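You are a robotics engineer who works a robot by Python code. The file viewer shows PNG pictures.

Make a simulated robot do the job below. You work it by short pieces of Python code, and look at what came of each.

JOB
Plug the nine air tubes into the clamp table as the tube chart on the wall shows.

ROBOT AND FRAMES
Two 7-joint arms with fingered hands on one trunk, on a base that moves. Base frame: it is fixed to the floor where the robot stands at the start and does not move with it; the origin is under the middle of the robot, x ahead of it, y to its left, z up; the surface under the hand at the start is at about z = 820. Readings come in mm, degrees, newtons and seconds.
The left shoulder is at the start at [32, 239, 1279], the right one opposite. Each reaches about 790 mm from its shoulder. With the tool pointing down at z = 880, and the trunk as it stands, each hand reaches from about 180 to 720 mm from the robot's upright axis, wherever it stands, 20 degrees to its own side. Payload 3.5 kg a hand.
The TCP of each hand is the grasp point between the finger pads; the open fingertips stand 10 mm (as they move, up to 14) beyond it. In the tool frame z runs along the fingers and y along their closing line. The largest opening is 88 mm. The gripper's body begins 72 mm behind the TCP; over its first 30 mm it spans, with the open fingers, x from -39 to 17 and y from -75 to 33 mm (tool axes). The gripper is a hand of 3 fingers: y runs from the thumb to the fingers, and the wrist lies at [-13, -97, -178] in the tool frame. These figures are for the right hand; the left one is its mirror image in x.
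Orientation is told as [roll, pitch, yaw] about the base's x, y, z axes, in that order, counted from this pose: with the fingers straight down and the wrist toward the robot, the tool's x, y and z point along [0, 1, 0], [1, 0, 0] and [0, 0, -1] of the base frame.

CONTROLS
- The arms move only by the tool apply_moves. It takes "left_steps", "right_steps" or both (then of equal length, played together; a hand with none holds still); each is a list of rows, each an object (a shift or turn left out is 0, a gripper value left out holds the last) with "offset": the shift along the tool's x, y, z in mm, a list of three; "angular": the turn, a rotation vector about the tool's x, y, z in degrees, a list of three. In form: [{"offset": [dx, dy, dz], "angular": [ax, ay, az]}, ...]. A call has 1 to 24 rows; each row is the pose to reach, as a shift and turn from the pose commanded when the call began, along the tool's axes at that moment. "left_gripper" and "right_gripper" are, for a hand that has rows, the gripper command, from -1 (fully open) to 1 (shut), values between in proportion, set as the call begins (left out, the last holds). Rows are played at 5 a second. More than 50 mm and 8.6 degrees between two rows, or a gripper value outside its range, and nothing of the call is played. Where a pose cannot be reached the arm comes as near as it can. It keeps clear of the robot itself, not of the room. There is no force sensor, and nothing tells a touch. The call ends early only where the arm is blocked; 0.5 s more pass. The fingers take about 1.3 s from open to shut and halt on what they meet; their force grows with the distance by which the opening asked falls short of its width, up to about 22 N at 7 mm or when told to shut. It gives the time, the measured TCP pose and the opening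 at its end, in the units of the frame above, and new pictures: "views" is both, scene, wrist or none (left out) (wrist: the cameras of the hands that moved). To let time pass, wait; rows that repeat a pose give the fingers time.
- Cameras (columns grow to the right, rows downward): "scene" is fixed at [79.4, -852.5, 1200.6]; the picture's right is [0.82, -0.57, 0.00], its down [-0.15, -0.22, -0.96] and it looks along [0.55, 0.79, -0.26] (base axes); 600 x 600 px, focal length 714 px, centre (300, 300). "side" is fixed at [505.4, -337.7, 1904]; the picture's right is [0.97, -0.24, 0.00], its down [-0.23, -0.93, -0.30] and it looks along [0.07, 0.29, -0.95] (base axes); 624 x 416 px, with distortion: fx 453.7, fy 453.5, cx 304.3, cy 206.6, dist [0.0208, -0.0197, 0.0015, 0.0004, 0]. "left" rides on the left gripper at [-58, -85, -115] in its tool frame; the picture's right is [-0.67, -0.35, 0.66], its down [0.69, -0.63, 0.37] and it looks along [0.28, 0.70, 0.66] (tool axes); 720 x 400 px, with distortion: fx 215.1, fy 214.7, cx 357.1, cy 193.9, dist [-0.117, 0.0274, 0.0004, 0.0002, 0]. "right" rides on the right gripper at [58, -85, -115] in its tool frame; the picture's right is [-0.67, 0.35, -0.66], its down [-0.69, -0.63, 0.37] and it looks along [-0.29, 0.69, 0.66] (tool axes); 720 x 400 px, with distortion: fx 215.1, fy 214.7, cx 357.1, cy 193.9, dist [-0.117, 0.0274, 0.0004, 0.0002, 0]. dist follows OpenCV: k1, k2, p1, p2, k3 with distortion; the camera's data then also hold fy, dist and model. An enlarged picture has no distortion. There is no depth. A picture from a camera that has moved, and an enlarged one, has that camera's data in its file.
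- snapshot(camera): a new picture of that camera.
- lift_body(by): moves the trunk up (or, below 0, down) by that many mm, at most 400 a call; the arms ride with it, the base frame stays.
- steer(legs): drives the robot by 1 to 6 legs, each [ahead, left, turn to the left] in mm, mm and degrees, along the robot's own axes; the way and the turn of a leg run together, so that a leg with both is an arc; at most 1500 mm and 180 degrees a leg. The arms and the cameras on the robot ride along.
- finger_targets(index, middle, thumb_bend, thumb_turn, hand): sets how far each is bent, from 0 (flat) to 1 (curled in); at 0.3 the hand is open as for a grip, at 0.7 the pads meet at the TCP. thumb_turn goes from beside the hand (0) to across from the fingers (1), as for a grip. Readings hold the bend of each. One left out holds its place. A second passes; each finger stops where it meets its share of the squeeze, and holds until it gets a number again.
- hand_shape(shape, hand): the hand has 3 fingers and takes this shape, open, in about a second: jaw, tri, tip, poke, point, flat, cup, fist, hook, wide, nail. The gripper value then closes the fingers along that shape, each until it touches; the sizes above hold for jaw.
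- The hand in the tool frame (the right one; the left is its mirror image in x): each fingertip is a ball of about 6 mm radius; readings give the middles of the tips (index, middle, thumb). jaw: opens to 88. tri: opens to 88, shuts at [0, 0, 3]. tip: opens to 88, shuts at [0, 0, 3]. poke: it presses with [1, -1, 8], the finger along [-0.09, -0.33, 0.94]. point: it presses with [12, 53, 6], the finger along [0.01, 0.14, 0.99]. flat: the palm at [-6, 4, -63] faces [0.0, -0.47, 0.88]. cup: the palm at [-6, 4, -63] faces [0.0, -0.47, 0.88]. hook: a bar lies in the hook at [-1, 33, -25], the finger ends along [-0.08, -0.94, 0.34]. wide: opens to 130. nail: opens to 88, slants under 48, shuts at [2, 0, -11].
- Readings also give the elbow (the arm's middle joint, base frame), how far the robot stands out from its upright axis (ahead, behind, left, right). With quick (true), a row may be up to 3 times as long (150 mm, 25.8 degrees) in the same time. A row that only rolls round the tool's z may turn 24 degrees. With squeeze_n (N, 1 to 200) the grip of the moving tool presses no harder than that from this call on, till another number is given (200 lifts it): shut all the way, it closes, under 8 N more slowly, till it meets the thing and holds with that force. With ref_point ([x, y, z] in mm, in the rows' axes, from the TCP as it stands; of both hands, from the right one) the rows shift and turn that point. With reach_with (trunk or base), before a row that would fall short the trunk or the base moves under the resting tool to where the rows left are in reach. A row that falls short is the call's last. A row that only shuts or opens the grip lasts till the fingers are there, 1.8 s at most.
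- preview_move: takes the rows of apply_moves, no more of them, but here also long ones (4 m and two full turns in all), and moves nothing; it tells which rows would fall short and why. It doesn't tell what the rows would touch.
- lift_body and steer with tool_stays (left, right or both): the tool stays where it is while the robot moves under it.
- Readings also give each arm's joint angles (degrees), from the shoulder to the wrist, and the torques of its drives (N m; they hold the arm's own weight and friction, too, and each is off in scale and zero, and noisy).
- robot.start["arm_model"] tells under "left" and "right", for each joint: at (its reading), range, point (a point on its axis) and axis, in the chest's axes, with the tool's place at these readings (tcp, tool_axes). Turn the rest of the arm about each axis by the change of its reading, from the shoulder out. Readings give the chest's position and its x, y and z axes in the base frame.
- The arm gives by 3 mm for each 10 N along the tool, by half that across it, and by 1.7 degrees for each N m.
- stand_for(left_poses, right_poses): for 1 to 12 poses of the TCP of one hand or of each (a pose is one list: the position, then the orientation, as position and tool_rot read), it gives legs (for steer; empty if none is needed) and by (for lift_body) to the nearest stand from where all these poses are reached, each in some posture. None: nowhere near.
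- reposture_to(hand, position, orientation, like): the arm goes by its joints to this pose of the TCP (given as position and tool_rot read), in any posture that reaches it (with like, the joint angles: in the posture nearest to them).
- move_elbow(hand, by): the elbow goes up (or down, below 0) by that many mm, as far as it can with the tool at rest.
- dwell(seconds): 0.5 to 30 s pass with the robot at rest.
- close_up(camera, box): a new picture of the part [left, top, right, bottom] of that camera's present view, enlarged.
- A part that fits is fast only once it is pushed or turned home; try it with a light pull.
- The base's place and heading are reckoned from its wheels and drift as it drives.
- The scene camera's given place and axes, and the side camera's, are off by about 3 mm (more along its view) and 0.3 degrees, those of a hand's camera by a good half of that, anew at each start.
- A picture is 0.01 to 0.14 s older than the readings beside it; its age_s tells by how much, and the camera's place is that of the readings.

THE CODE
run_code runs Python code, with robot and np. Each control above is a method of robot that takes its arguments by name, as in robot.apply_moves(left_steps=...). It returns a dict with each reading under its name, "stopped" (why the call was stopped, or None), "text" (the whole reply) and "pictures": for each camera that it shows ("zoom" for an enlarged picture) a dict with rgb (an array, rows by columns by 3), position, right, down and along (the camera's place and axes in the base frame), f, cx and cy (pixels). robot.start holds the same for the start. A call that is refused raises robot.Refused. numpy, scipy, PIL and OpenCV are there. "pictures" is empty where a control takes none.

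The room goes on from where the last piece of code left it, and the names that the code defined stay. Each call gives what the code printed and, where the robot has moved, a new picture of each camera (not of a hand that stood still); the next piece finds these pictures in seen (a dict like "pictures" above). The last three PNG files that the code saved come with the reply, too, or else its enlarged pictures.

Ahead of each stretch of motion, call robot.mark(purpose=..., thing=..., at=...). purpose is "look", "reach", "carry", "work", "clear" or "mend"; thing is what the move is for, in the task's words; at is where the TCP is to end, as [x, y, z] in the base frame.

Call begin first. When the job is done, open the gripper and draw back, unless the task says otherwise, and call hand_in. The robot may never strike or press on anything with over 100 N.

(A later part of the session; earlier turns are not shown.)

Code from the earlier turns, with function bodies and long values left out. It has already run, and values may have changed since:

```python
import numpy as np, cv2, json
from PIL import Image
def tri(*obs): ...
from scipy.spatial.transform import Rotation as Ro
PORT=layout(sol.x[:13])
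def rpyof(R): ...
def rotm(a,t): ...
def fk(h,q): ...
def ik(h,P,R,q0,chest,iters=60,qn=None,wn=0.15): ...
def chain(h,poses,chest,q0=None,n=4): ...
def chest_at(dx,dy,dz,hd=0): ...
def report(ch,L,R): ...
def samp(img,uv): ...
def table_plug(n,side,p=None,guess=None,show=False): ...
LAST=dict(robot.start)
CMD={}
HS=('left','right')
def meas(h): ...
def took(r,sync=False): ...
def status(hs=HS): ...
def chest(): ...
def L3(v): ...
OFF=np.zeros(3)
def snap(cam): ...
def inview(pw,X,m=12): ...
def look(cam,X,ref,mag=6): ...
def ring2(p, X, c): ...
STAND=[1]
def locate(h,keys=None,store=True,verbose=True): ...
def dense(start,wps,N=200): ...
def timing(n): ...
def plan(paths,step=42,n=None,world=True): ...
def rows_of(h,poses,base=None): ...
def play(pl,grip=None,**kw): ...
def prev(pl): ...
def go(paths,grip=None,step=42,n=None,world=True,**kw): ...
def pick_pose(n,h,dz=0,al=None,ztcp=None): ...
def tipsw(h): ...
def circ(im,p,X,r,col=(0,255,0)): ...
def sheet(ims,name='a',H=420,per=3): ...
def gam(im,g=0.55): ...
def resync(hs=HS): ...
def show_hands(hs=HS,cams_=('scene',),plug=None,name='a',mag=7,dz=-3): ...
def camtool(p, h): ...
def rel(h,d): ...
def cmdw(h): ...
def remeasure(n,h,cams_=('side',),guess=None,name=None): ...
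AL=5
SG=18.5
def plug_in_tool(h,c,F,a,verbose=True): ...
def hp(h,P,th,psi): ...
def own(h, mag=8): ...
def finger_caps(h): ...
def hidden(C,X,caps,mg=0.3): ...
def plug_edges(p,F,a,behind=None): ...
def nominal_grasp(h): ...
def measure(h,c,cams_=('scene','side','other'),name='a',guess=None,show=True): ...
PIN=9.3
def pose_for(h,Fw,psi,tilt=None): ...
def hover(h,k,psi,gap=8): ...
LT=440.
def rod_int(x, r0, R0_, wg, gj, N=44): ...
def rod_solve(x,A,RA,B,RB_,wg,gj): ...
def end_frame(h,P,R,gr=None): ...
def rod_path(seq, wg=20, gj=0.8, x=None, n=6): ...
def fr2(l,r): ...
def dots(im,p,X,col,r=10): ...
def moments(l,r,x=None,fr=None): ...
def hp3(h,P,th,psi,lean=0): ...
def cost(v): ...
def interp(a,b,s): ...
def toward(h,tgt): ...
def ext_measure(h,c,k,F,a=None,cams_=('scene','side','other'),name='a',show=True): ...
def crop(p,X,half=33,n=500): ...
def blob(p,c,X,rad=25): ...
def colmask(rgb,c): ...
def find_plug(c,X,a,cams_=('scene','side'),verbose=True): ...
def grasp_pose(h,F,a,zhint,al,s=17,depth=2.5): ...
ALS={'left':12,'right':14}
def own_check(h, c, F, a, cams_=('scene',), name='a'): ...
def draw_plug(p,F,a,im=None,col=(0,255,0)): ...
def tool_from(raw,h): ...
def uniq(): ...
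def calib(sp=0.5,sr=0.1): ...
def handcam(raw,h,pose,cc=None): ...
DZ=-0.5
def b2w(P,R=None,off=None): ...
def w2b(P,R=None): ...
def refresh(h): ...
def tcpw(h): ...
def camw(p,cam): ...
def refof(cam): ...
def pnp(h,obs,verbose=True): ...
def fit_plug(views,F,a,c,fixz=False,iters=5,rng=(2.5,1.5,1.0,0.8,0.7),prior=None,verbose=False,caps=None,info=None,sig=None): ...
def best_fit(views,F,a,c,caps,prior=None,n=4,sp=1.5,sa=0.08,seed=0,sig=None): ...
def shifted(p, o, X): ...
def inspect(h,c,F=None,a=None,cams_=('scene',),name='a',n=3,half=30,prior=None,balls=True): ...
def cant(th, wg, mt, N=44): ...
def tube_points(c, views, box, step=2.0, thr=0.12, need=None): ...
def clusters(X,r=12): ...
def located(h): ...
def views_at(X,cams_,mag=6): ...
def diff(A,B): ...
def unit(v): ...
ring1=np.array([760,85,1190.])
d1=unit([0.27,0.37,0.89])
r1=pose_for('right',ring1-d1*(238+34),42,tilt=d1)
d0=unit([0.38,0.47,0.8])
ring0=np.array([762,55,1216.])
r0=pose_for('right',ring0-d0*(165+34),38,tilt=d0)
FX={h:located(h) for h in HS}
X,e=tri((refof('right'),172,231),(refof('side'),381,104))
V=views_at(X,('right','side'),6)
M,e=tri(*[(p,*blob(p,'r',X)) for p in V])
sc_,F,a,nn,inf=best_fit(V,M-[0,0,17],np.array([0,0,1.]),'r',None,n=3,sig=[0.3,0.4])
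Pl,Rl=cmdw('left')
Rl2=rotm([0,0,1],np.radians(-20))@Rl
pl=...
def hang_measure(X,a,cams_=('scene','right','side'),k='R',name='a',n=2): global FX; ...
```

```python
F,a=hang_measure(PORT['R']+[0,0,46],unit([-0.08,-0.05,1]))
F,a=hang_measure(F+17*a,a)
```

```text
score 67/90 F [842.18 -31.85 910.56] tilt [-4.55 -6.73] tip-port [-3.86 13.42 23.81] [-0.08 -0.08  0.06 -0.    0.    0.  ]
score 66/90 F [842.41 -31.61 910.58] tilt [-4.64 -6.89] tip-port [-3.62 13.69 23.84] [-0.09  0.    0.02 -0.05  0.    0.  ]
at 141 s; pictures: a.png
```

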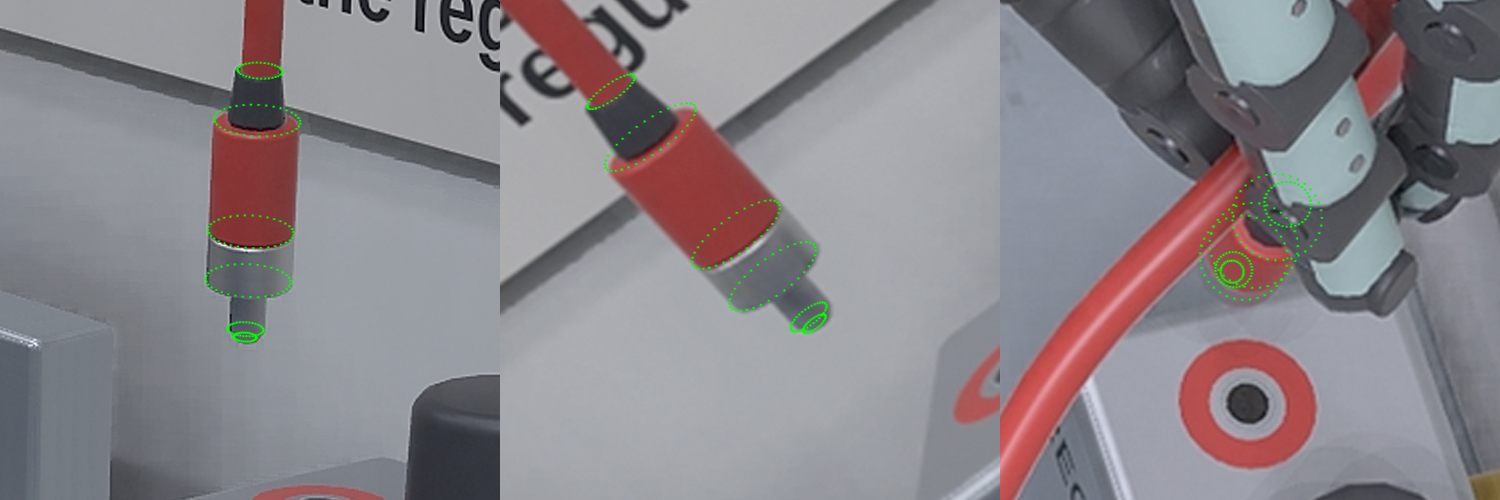

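```python
import inspect as _insp
ok=0
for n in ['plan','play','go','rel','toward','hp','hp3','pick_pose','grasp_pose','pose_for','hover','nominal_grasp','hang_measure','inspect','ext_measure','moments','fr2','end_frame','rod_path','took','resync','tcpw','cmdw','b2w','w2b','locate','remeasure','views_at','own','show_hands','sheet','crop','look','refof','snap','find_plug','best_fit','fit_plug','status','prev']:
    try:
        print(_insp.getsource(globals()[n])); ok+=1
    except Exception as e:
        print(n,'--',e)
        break
```

```text
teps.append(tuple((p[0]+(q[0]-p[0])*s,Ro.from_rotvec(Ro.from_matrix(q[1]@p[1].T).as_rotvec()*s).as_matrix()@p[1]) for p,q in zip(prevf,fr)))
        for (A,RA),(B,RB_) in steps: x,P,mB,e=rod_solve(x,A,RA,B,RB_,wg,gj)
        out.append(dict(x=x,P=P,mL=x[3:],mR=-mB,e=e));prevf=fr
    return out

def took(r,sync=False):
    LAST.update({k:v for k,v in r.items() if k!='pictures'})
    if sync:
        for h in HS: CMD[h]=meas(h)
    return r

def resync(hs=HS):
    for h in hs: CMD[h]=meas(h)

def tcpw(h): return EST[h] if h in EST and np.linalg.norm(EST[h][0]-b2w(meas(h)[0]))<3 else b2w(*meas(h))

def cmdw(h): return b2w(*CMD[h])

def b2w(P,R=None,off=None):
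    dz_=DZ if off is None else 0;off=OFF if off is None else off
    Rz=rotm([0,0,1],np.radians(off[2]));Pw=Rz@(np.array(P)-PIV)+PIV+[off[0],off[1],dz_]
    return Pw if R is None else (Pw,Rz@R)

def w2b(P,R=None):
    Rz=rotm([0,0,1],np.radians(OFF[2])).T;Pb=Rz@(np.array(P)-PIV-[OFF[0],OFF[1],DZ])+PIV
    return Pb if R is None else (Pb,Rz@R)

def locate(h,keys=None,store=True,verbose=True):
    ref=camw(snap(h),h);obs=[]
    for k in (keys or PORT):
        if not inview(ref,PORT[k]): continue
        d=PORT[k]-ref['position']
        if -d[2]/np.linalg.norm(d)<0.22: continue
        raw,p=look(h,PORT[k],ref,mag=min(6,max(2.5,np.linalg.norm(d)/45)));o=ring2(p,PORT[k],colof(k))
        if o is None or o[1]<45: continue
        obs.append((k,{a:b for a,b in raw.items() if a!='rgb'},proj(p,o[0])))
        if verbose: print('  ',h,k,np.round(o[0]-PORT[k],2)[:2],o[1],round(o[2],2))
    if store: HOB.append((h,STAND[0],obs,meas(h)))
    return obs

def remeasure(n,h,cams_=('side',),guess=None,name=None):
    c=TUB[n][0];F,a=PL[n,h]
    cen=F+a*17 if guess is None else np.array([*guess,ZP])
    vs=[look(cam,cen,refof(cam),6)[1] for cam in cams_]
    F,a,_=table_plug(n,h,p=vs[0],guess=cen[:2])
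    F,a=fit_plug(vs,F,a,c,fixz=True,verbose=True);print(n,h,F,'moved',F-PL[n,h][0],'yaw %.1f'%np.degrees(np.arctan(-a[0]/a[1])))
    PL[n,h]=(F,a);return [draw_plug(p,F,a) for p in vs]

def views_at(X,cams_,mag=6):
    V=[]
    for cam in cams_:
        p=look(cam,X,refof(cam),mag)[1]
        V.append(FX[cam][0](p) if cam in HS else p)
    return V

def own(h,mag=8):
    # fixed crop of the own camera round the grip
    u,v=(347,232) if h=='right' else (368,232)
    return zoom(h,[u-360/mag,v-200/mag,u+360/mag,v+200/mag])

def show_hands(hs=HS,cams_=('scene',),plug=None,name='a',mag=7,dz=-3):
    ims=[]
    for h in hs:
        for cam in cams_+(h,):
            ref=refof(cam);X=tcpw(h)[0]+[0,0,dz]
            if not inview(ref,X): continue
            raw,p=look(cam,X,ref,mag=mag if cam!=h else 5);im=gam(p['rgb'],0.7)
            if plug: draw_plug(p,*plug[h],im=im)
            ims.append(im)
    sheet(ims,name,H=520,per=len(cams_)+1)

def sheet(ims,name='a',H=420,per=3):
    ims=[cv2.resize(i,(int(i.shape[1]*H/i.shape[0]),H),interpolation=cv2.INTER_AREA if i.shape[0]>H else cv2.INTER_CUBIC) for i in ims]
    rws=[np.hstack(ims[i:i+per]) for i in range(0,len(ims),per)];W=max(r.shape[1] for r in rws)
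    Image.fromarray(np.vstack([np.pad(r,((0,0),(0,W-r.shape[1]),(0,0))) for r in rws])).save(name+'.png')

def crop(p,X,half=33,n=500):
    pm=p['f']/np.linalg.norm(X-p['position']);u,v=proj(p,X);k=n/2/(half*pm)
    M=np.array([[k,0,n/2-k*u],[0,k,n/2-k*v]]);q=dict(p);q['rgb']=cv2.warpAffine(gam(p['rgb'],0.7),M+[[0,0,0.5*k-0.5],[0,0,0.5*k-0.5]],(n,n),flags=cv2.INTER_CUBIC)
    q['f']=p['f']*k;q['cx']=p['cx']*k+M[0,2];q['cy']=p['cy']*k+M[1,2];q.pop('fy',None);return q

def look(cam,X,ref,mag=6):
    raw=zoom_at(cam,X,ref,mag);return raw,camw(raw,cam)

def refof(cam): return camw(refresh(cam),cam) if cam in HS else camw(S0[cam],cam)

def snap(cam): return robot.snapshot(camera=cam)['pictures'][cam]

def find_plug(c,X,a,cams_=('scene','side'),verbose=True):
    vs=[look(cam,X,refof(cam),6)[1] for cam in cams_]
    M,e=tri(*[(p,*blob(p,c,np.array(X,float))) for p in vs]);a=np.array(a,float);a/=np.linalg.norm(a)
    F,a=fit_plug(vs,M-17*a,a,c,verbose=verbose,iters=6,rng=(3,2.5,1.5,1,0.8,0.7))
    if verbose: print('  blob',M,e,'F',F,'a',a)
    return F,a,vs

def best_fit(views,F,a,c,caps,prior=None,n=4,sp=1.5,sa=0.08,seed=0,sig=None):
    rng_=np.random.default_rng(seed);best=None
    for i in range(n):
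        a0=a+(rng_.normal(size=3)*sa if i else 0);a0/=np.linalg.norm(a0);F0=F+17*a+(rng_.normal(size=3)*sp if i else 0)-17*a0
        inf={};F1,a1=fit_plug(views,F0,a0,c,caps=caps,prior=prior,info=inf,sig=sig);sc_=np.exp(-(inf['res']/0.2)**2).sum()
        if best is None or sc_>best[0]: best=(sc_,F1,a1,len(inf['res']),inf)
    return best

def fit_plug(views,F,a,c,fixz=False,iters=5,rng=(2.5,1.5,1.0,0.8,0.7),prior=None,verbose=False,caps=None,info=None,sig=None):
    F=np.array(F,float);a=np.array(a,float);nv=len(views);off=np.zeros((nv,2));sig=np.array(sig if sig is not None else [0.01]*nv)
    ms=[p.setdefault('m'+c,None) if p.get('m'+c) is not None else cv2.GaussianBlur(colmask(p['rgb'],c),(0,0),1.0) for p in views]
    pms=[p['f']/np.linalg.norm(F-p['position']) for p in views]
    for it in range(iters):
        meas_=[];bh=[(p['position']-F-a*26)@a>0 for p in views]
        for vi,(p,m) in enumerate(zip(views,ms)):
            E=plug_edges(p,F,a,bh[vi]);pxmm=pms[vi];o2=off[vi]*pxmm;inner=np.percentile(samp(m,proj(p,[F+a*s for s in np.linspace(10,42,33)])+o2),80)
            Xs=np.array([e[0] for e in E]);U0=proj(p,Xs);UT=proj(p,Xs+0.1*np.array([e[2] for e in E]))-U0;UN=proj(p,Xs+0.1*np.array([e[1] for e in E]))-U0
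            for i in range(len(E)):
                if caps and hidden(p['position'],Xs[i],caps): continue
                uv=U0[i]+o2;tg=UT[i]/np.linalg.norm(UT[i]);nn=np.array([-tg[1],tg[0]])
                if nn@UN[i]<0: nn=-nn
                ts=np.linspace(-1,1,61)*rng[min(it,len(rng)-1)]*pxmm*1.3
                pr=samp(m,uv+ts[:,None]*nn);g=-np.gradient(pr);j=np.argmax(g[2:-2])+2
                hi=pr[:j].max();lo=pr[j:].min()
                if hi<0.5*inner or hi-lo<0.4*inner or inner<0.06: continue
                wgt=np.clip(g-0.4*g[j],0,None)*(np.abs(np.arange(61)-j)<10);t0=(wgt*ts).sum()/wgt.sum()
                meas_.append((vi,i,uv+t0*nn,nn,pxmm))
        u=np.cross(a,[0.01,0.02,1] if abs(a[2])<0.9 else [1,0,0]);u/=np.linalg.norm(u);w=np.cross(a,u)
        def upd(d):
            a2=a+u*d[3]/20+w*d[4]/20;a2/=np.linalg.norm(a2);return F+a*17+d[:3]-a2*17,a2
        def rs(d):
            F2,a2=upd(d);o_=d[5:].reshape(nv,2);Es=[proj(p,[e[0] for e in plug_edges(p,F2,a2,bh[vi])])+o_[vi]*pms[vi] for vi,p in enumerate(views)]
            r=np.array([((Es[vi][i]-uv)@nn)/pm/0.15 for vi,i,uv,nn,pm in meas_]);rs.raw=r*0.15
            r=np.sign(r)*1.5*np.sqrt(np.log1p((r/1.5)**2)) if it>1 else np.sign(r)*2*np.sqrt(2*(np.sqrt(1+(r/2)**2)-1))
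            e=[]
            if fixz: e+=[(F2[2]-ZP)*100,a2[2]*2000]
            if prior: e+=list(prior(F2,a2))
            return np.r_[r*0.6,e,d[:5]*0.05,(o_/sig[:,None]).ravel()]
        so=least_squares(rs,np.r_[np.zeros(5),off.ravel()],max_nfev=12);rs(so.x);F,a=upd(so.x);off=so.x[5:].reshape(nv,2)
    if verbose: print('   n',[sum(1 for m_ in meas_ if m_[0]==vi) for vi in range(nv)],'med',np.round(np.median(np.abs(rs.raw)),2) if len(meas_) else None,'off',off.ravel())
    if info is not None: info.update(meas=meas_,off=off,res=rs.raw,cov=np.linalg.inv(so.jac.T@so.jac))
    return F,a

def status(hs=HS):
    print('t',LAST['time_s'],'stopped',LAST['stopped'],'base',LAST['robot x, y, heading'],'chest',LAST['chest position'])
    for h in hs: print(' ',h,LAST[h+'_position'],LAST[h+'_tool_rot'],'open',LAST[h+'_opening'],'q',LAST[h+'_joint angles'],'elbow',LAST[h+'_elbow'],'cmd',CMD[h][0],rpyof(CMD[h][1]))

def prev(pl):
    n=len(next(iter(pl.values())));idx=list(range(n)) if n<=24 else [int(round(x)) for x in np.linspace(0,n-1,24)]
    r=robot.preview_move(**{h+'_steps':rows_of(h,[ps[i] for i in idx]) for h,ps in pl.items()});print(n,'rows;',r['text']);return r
at 141 s; pictures: none, as the robot has not moved
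```

```python
status()
print(F,a,OFF,DZ,ALS,SG,AL,STAND,LT)
F,a=hang_measure(F+17*a,a)
ps=[snap(c) for c in ['scene','side','right','left']]
Image.fromarray(cv2.resize(ps[0]['rgb'],(1000,1000),interpolation=cv2.INTER_CUBIC)).save('b.png')
sheet([ps[1]['rgb'],gam(ps[2]['rgb'],0.8),gam(ps[3]['rgb'],0.8)],'c',H=500,per=2)
```

```text
t 138.9 stopped None base [160.8, -53.7, -0.3] chest [159.0, -50.9, 1204.3]
  left [758.9, -115.5, 1193.0] [-0.6, -48.0, -54.5] open 0.1 q [75.6, 37.5, -49.0, 89.3, 68.0, -26.7, 23.1] elbow [494.0, 281.2, 1164.4] cmd [ 758.95 -113.04 1192.5 ] [  0.   -48.   -54.86]
  right [623.0, -165.8, 935.4] [77.6, 0.2, -44.4] open 24.4 q [0.6, 22.0, -29.8, 120.9, -22.7, -45.0, 144.7] elbow [199.2, -390.1, 919.5] cmd [ 624.07 -165.38  935.5 ] [ 78.     0.   -44.86]
[842.41 -31.61 910.58] [-0.08 -0.12  0.99] [ 1.21  0.19 -0.14] -0.5 {'left': 12, 'right': 12} 18.5 5 [1] 440.0
score 63/90 F [842.13 -31.9  910.69] tilt [-4.7  -6.84] tip-port [-3.88 13.39 23.95] [-0.08  0.02  0.01 -0.06  0.    0.  ]
at 141 s; pictures: a.png, b.png, c.png
```

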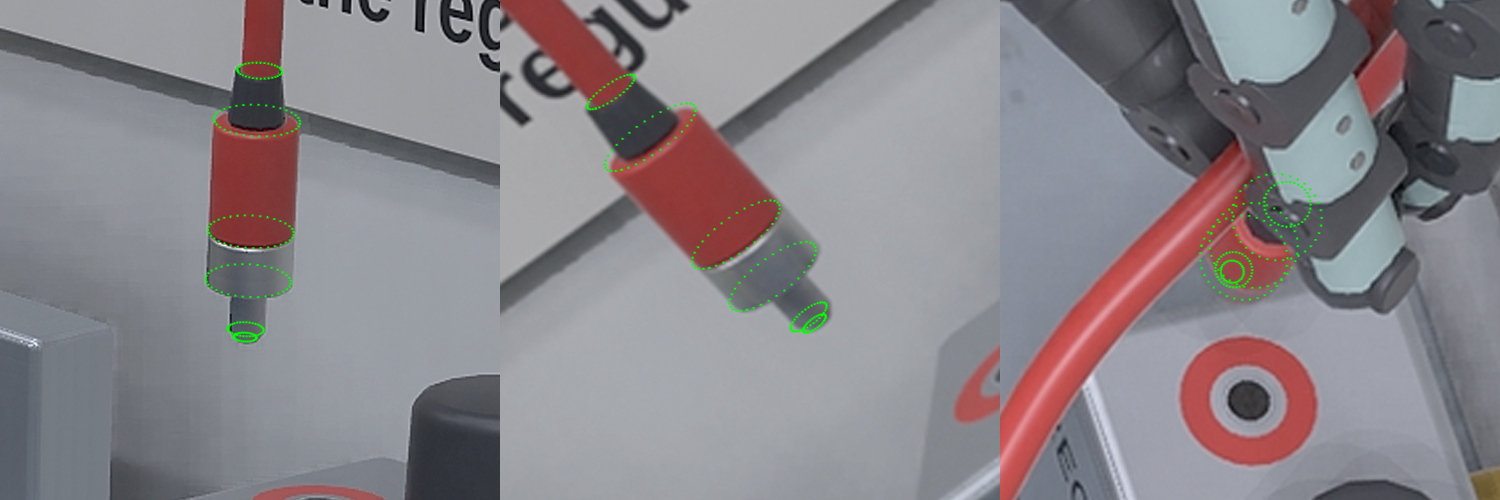

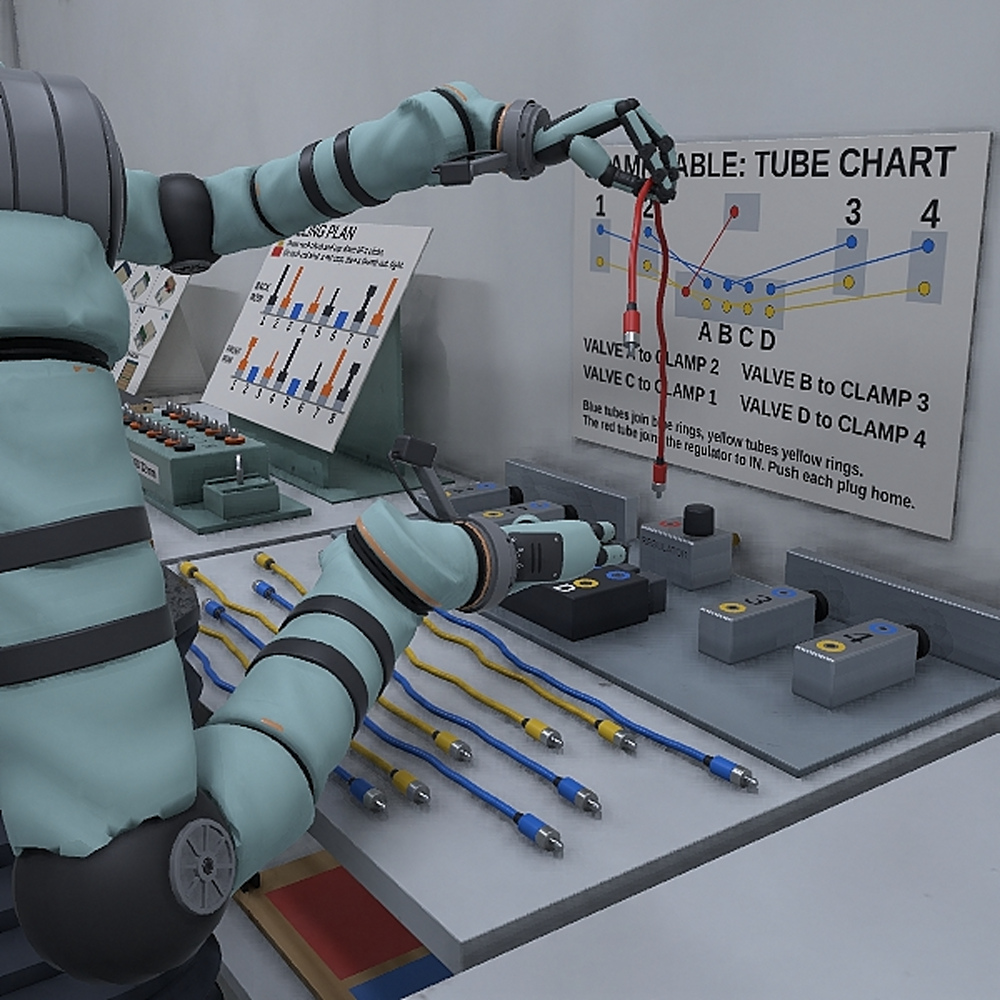

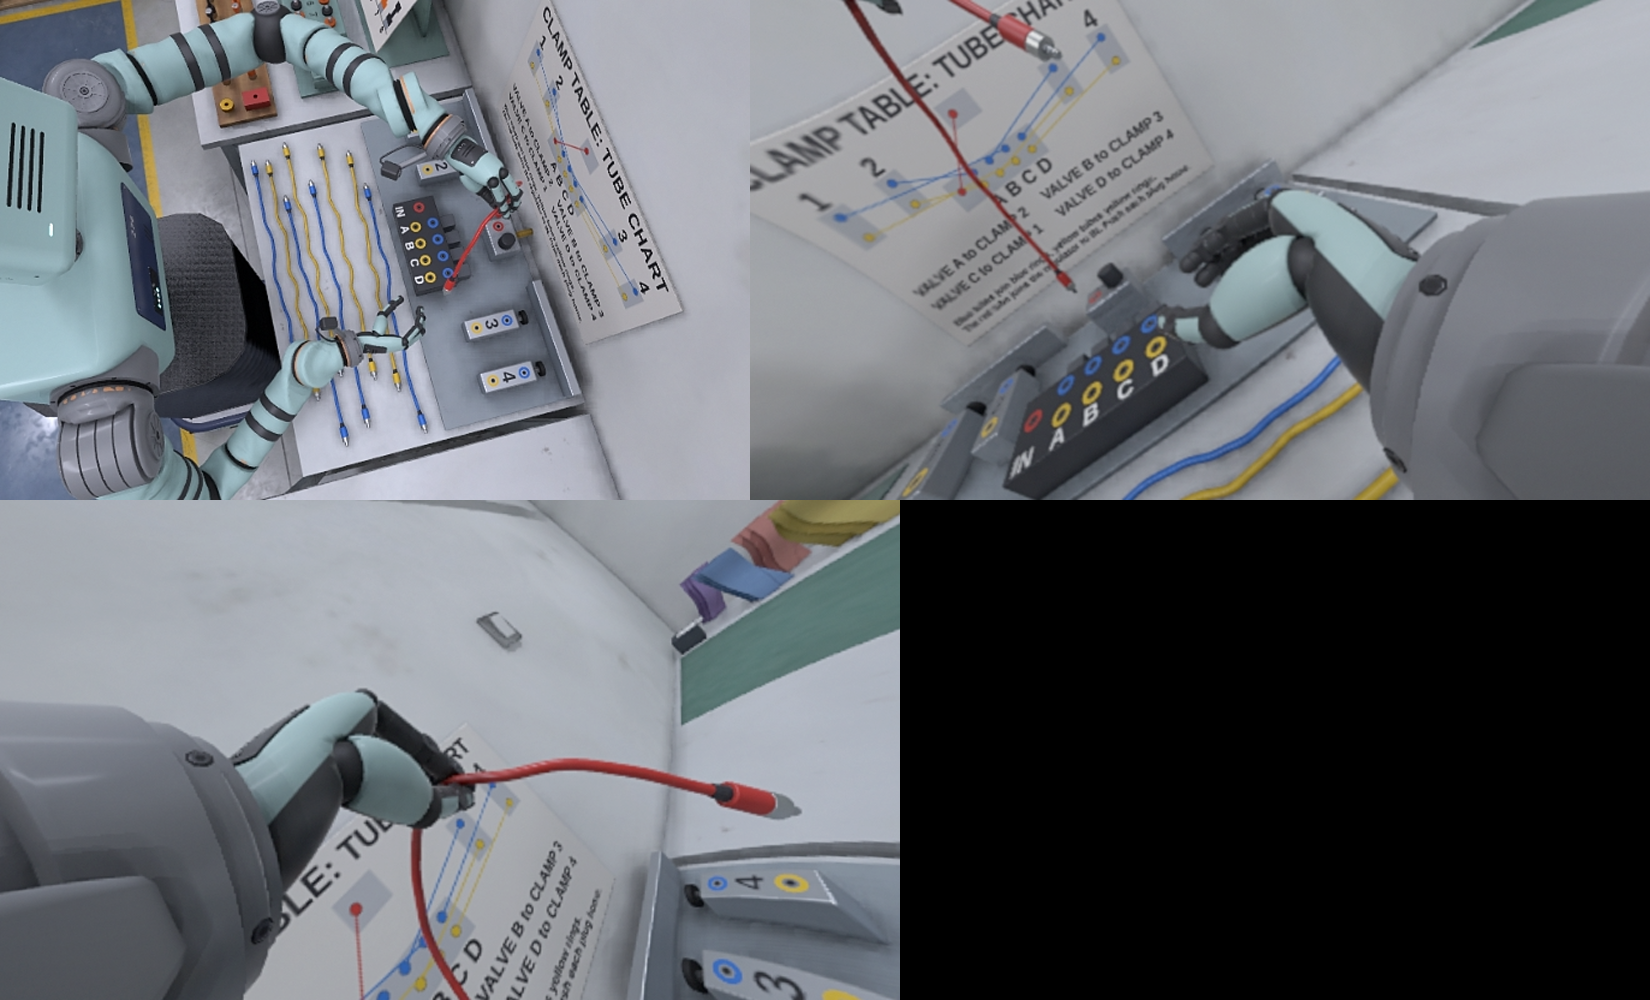

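```python
print([j['range'] for j in robot.start['arm_model']['left']['joints']] if 'joints' in robot.start['arm_model']['left'] else robot.start['arm_model']['left'].keys())
d=np.array([3.8,-13.5,-19.0])
tg=rel('left',d)
def smooth(h,tg,n):
    P0,R0=CMD[h];out=[]
    for i in range(1,n+1):
        s=i/n;s=s*s*(3-2*s);out.append((P0+(tg[0]-P0)*s,Ro.from_rotvec(Ro.from_matrix(tg[1]@R0.T).as_rotvec()*s).as_matrix()@R0))
    return out
pl={'left':smooth('left',tg,8)}
r=prev(pl)
```

```text
dict_keys(['at', 'range', 'point', 'axis', 'slides', 'tcp', 'tool_axes'])
8 rows; every row is in reach
left fingertips at the last pose, as now bent (base frame): [[761.0, -133.0, 1173.0], [772.0, -124.0, 1171.0], [763.0, -126.0, 1170.0]]
at 141 s; pictures: scene, side
```

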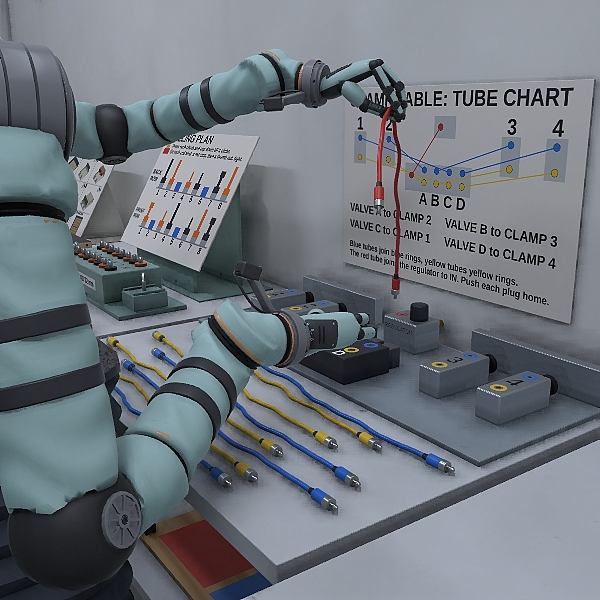

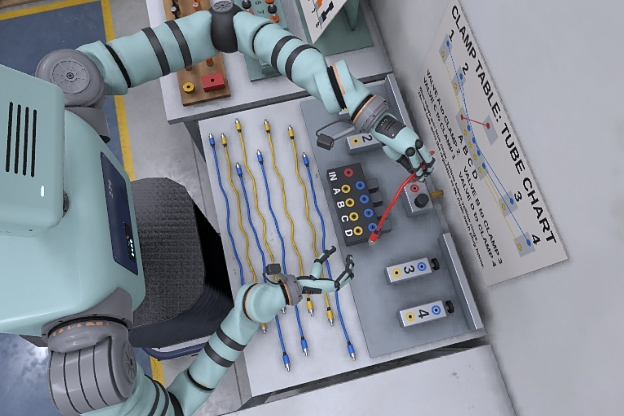

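```python
print(robot.start['arm_model']['left']['range'])
robot.mark(purpose='carry',thing='red tube plug to the regulator port',at=L3(tg[0]))
play(pl);status(('left',))
F,a=hang_measure(F+d+17*a,a)
print(LAST['time_s'])
```

```text
[[-66.0, 170.0], [-23.0, 147.0], [-147.0, 147.0], [2.0, 144.0], [-164.0, 164.0], [-164.0, 164.0], [-172.0, 172.0]]
t 143.0 stopped None base [160.8, -53.7, -0.3] chest [159.0, -51.0, 1204.3]
  left [761.7, -128.7, 1173.2] [-0.6, -48.0, -54.5] open 0.1 q [74.0, 34.5, -49.4, 87.4, 64.7, -25.4, 22.6] elbow [497.8, 269.8, 1147.1] cmd [ 762.78 -126.53 1173.5 ] [  0.   -48.   -54.86]
score 62/90 F [846.55 -43.71 890.67] tilt [-5.52 -6.88] tip-port [0.67 1.59 3.94] [-0.1  -0.02  0.03 -0.05  0.    0.  ]
143.0
at 144 s; pictures: scene, left, side, a.png
```

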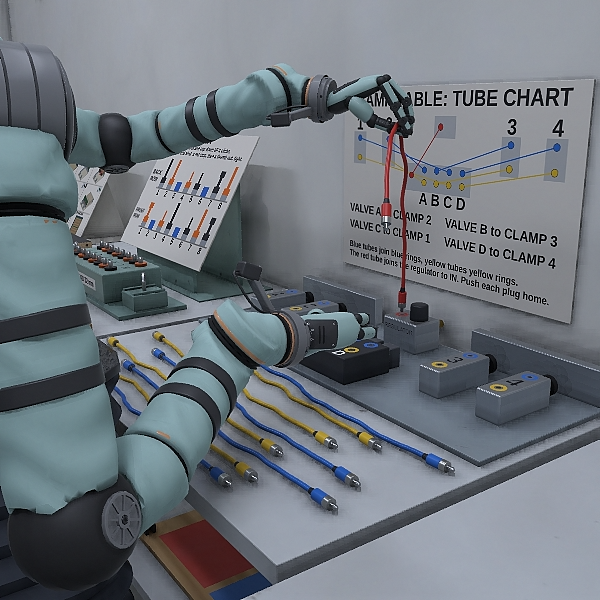

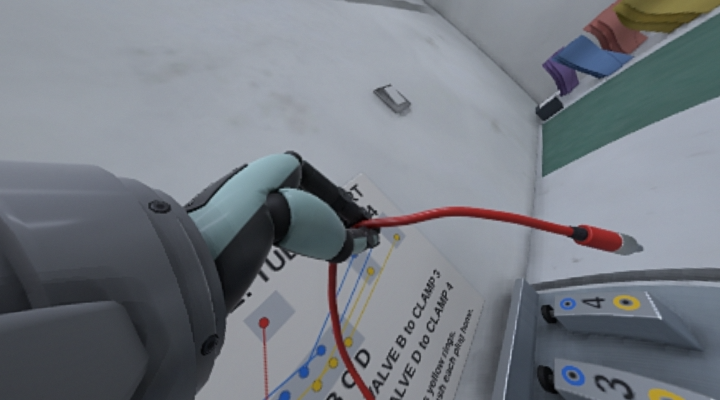

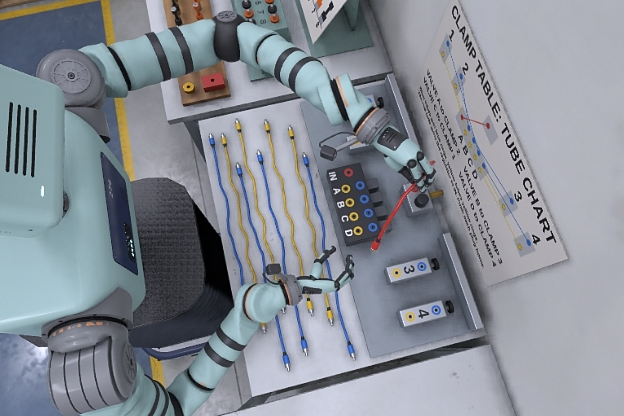

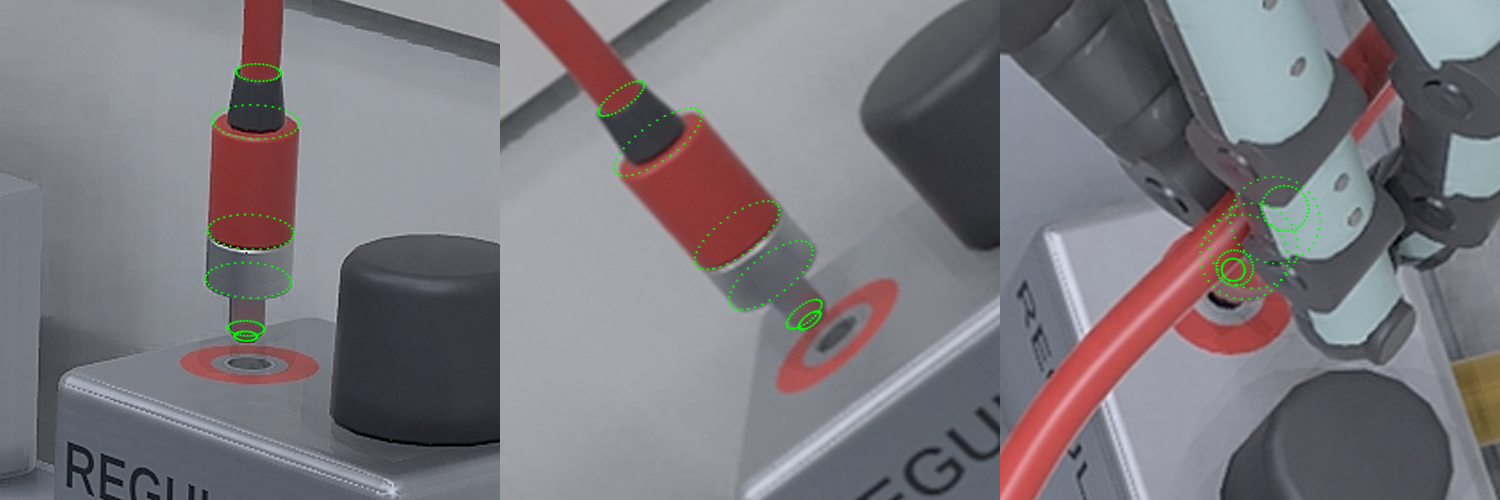

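```python
F,a=hang_measure(F+17*a,a,cams_=('scene','right'))
F,a=hang_measure(F+17*a,a,cams_=('scene','right'))
```

```text
score 65/90 F [846.7  -43.38 890.55] tilt [-5.28 -7.15] tip-port [0.78 1.97 3.83] [-0.1  -0.01  0.03 -0.05]
score 64/90 F [846.56 -43.49 890.53] tilt [-5.01 -6.97] tip-port [0.6  1.83 3.8 ] [-0.08 -0.02  0.03 -0.04]
at 144 s; pictures: a.png
```

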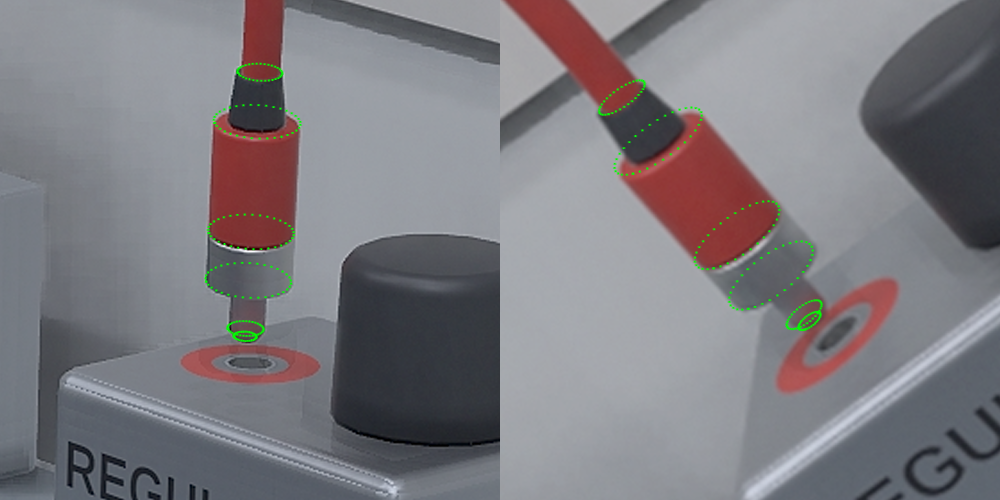

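```python
robot.mark(purpose='carry',thing='red tube plug into the regulator port',at=L3(rel('left',[-0.7,-1.9,-8])[0]))
ds=[[-0.35,-0.9,-0.3],[-0.7,-1.9,-0.8],[-0.7,-1.9,-1.4],[-0.7,-1.9,-2],[-0.7,-1.9,-2.7],[-0.7,-1.9,-3.5],[-0.7,-1.9,-4.5],[-0.7,-1.9,-5.5],[-0.7,-1.9,-6.8],[-0.7,-1.9,-8]]
play({'left':[rel('left',d) for d in ds]});status(('left',))
F,a=hang_measure(F+[-0.7,-1.9,-8]+17*a,a,cams_=('scene','right'))
```

```text
t 145.8 stopped None base [160.8, -53.7, -0.3] chest [159.0, -51.0, 1204.3]
  left [762.0, -130.0, 1166.0] [-0.6, -48.0, -54.5] open 0.1 q [73.2, 33.9, -49.4, 87.2, 63.6, -25.0, 22.5] elbow [498.4, 267.7, 1144.5] cmd [ 762.08 -128.43 1165.5 ] [  0.   -48.   -54.86]
score 65/90 F [847.83 -48.76 887.02] tilt [-3.62 -4.88] tip-port [ 1.64 -3.79  0.24] [-0.09 -0.02  0.03 -0.05]
at 146 s; pictures: scene, left, side, a.png
```

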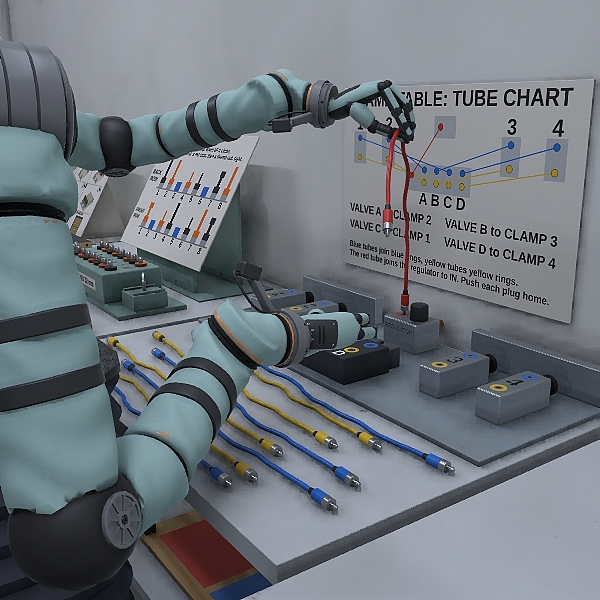

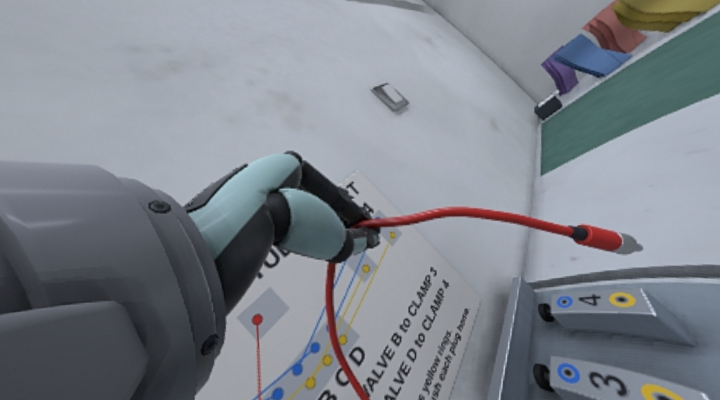

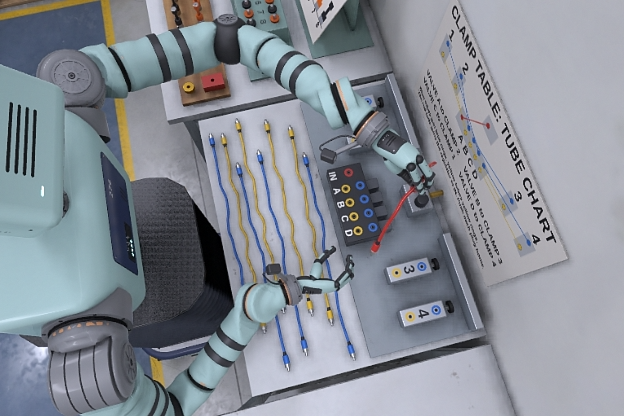

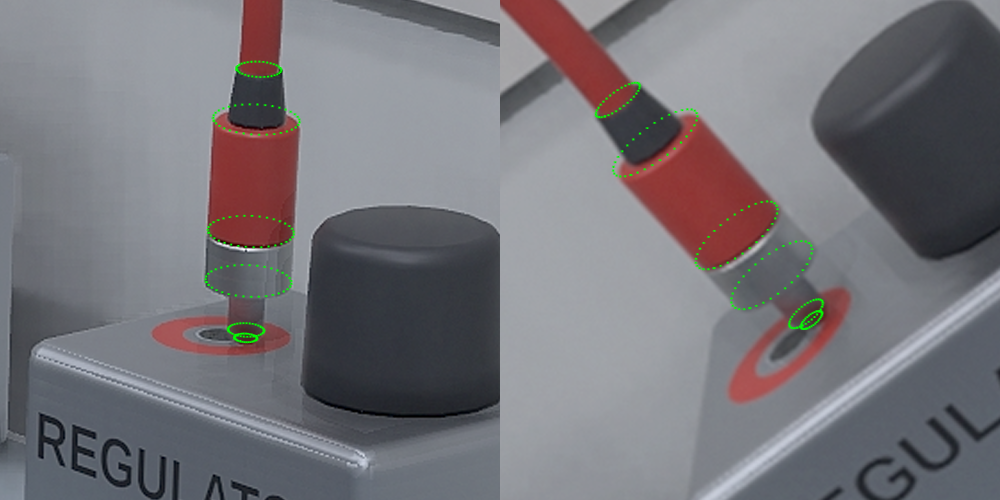

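```python
robot.mark(purpose='mend',thing='red tube plug over the regulator port',at=L3(rel('left',[0,0,4.6])[0]))
play({'left':[rel('left',[0,0,z]) for z in (1,2.2,3.2,4,4.6)]});status(('left',))
ref=refof('scene');ims=[];ts=[]
for i in range(8):
    r=robot.close_up(camera='scene',box=[378,285,428,335]);ims.append(r['pictures']['zoom']['rgb']);ts.append(r.get('time_s'))
print(ts)
sheet([gam(i,0.7) for i in ims],'b',H=380,per=4)
F,a=hang_measure(F+[0,0,1]+17*a,a,cams_=('scene','right'))
```

```text
t 147.2 stopped None base [160.8, -53.7, -0.3] chest [159.0, -51.0, 1204.3]
  left [762.7, -129.2, 1170.9] [-0.6, -48.0, -54.5] open 0.1 q [73.7, 34.1, -49.4, 87.2, 64.3, -25.2, 22.5] elbow [497.8, 268.4, 1147.8] cmd [ 762.08 -128.43 1170.1 ] [  0.   -48.   -54.86]
[None, None, None, None, None, None, None, None]
score 66/90 F [847.01 -49.39 887.04] tilt [-5.09 -5.57] tip-port [ 1.06 -4.3   0.28] [-0.09 -0.03  0.04 -0.04]
at 147 s; pictures: scene, left, side, b.png, a.png
```

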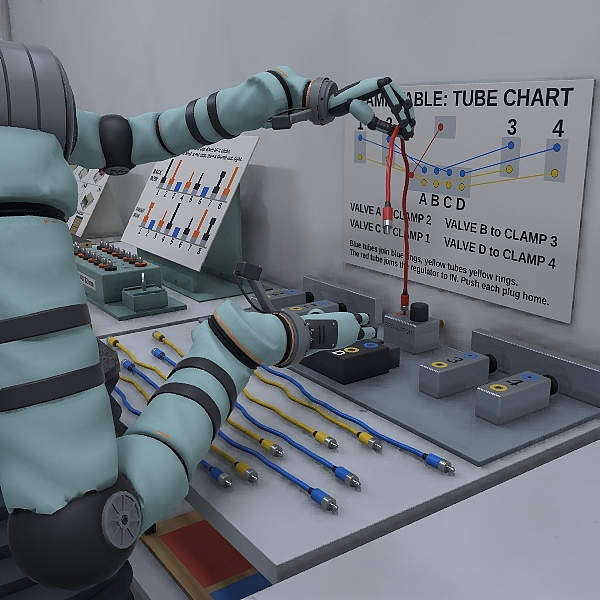

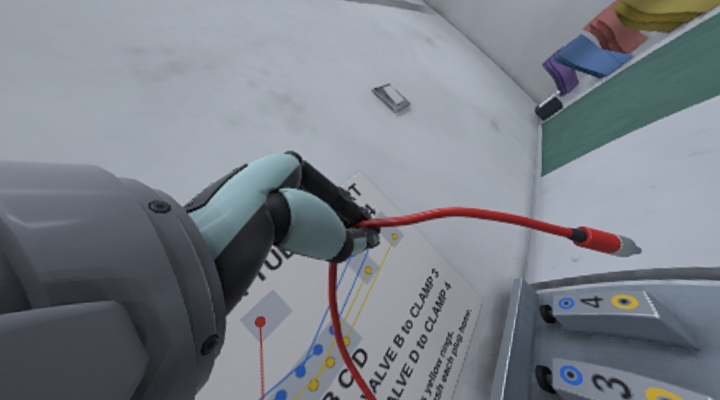

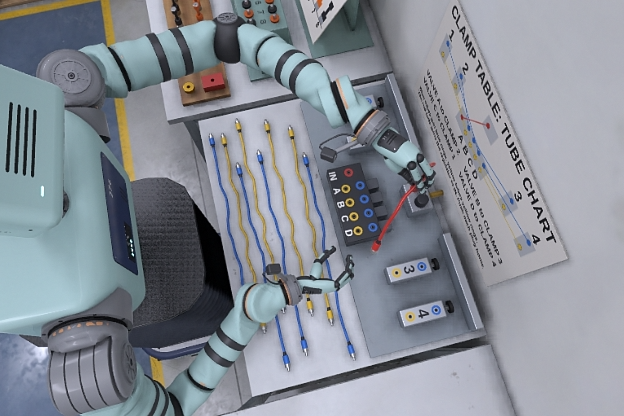

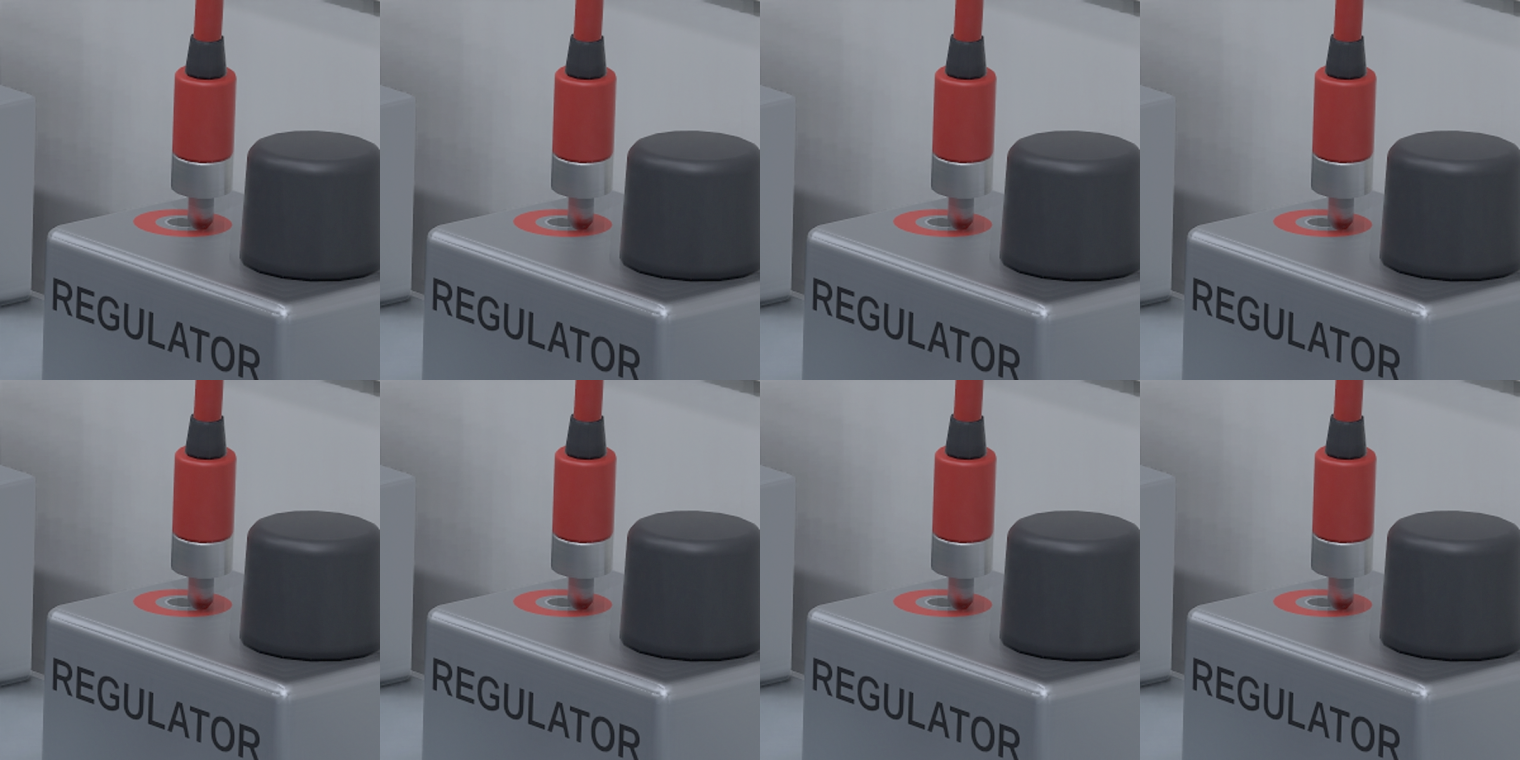

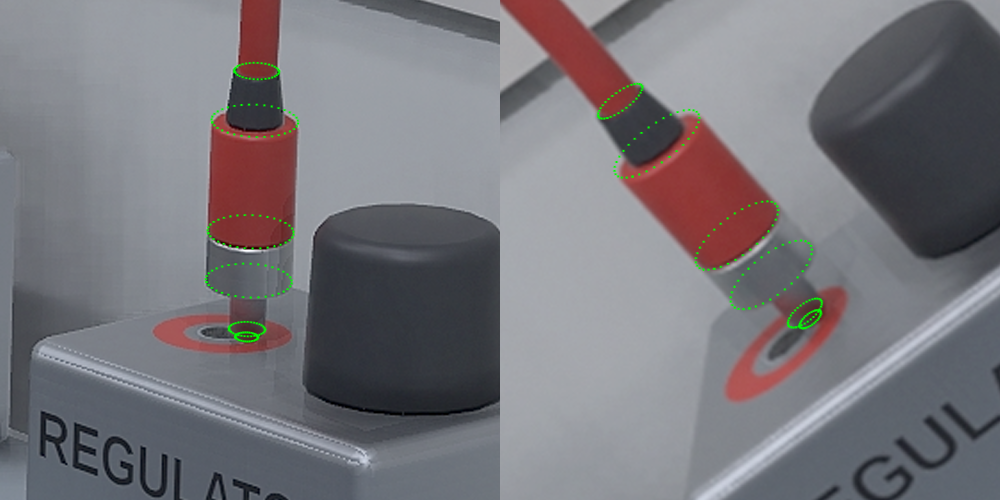

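```python
tg=rel('left',[-1.0,3.5,2.0])
play({'left':[rel('left',d) for d in ([0,0.2,1],[-0.2,0.8,2],[-0.5,1.8,2],[-0.8,2.8,2],[-1,3.5,2],[-1,3.5,2])]});status(('left',))
F,a=hang_measure(F+[-1,3.5,2]+17*a,a,cams_=('scene','right'))
F,a=hang_measure(F+17*a,a,cams_=('scene','right'))
```

```text
t 148.5 stopped None base [160.8, -53.7, -0.3] chest [159.0, -51.0, 1204.3]
  left [762.3, -126.8, 1172.4] [-0.6, -48.0, -54.5] open 0.1 q [73.7, 34.8, -49.2, 87.9, 64.6, -25.5, 22.8] elbow [495.7, 271.6, 1150.4] cmd [ 761.08 -124.94 1172.1 ] [  0.   -48.   -54.86]
score 67/90 F [846.89 -49.5  889.12] tilt [-5.85 -4.84] tip-port [ 1.06 -4.53  2.37] [-0.1   0.07 -0.02 -0.1 ]
score 70/90 F [846.78 -49.58 888.93] tilt [-5.45 -4.55] tip-port [ 0.88 -4.66  2.17] [-0.09 -0.02  0.04 -0.04]
at 149 s; pictures: scene, left, side, a.png
```

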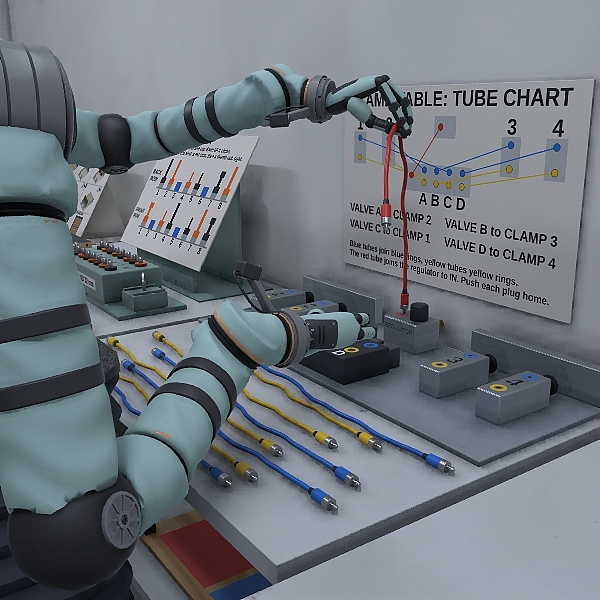

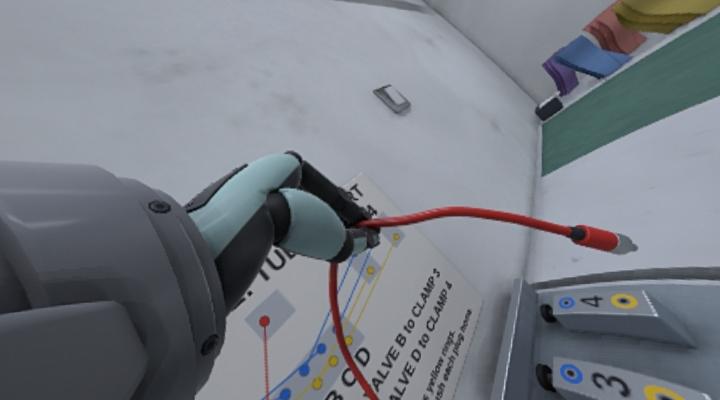

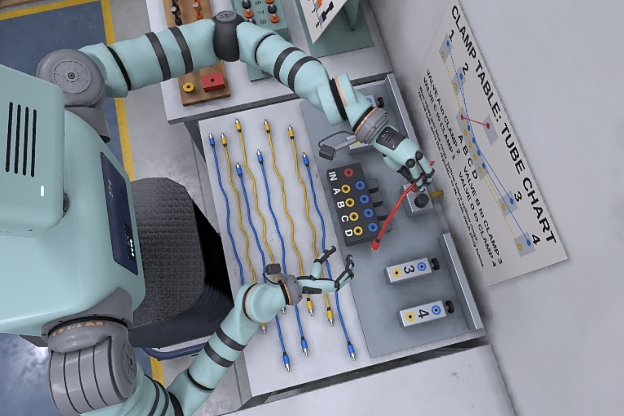

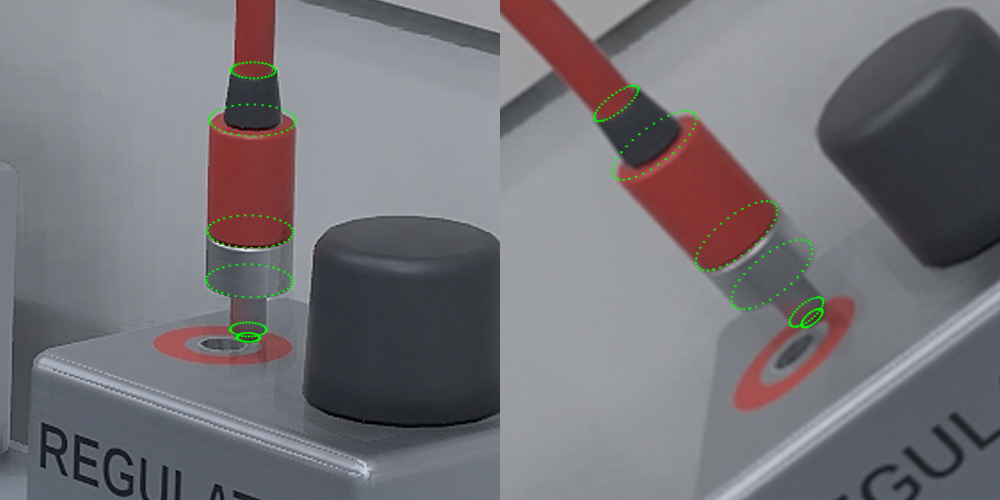

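```python
ref=refof('scene');ims=[];out=[]
box=[378,285,428,335]
def scene_u():
    raw=robot.close_up(camera='scene',box=box)['pictures']['zoom'];p=camw(raw,'scene')
    return np.array(blob(p,'r',F+17*a)),p
u0,p=scene_u();pm=p['f']/np.linalg.norm(F-p['position'])
for i in range(10):
    r=robot.dwell(seconds=0.5+0.07*(i%4));u,p=scene_u();print(r['time_s'],np.round((u-u0)/pm,2))
```

```text
149.0 [-0.49 -0.06]
149.6 [-0.9  -0.14]
150.2 [-1.15 -0.2 ]
150.9 [-1.31 -0.21]
151.4 [-1.35 -0.21]
152.0 [-1.43 -0.23]
152.6 [-1.46 -0.26]
153.3 [-1.5  -0.24]
153.8 [-1.51 -0.25]
154.4 [-1.51 -0.25]
at 154 s; pictures: scene, side, 1233_zoom.png, 1235_zoom.png, 1237_zoom.png
```

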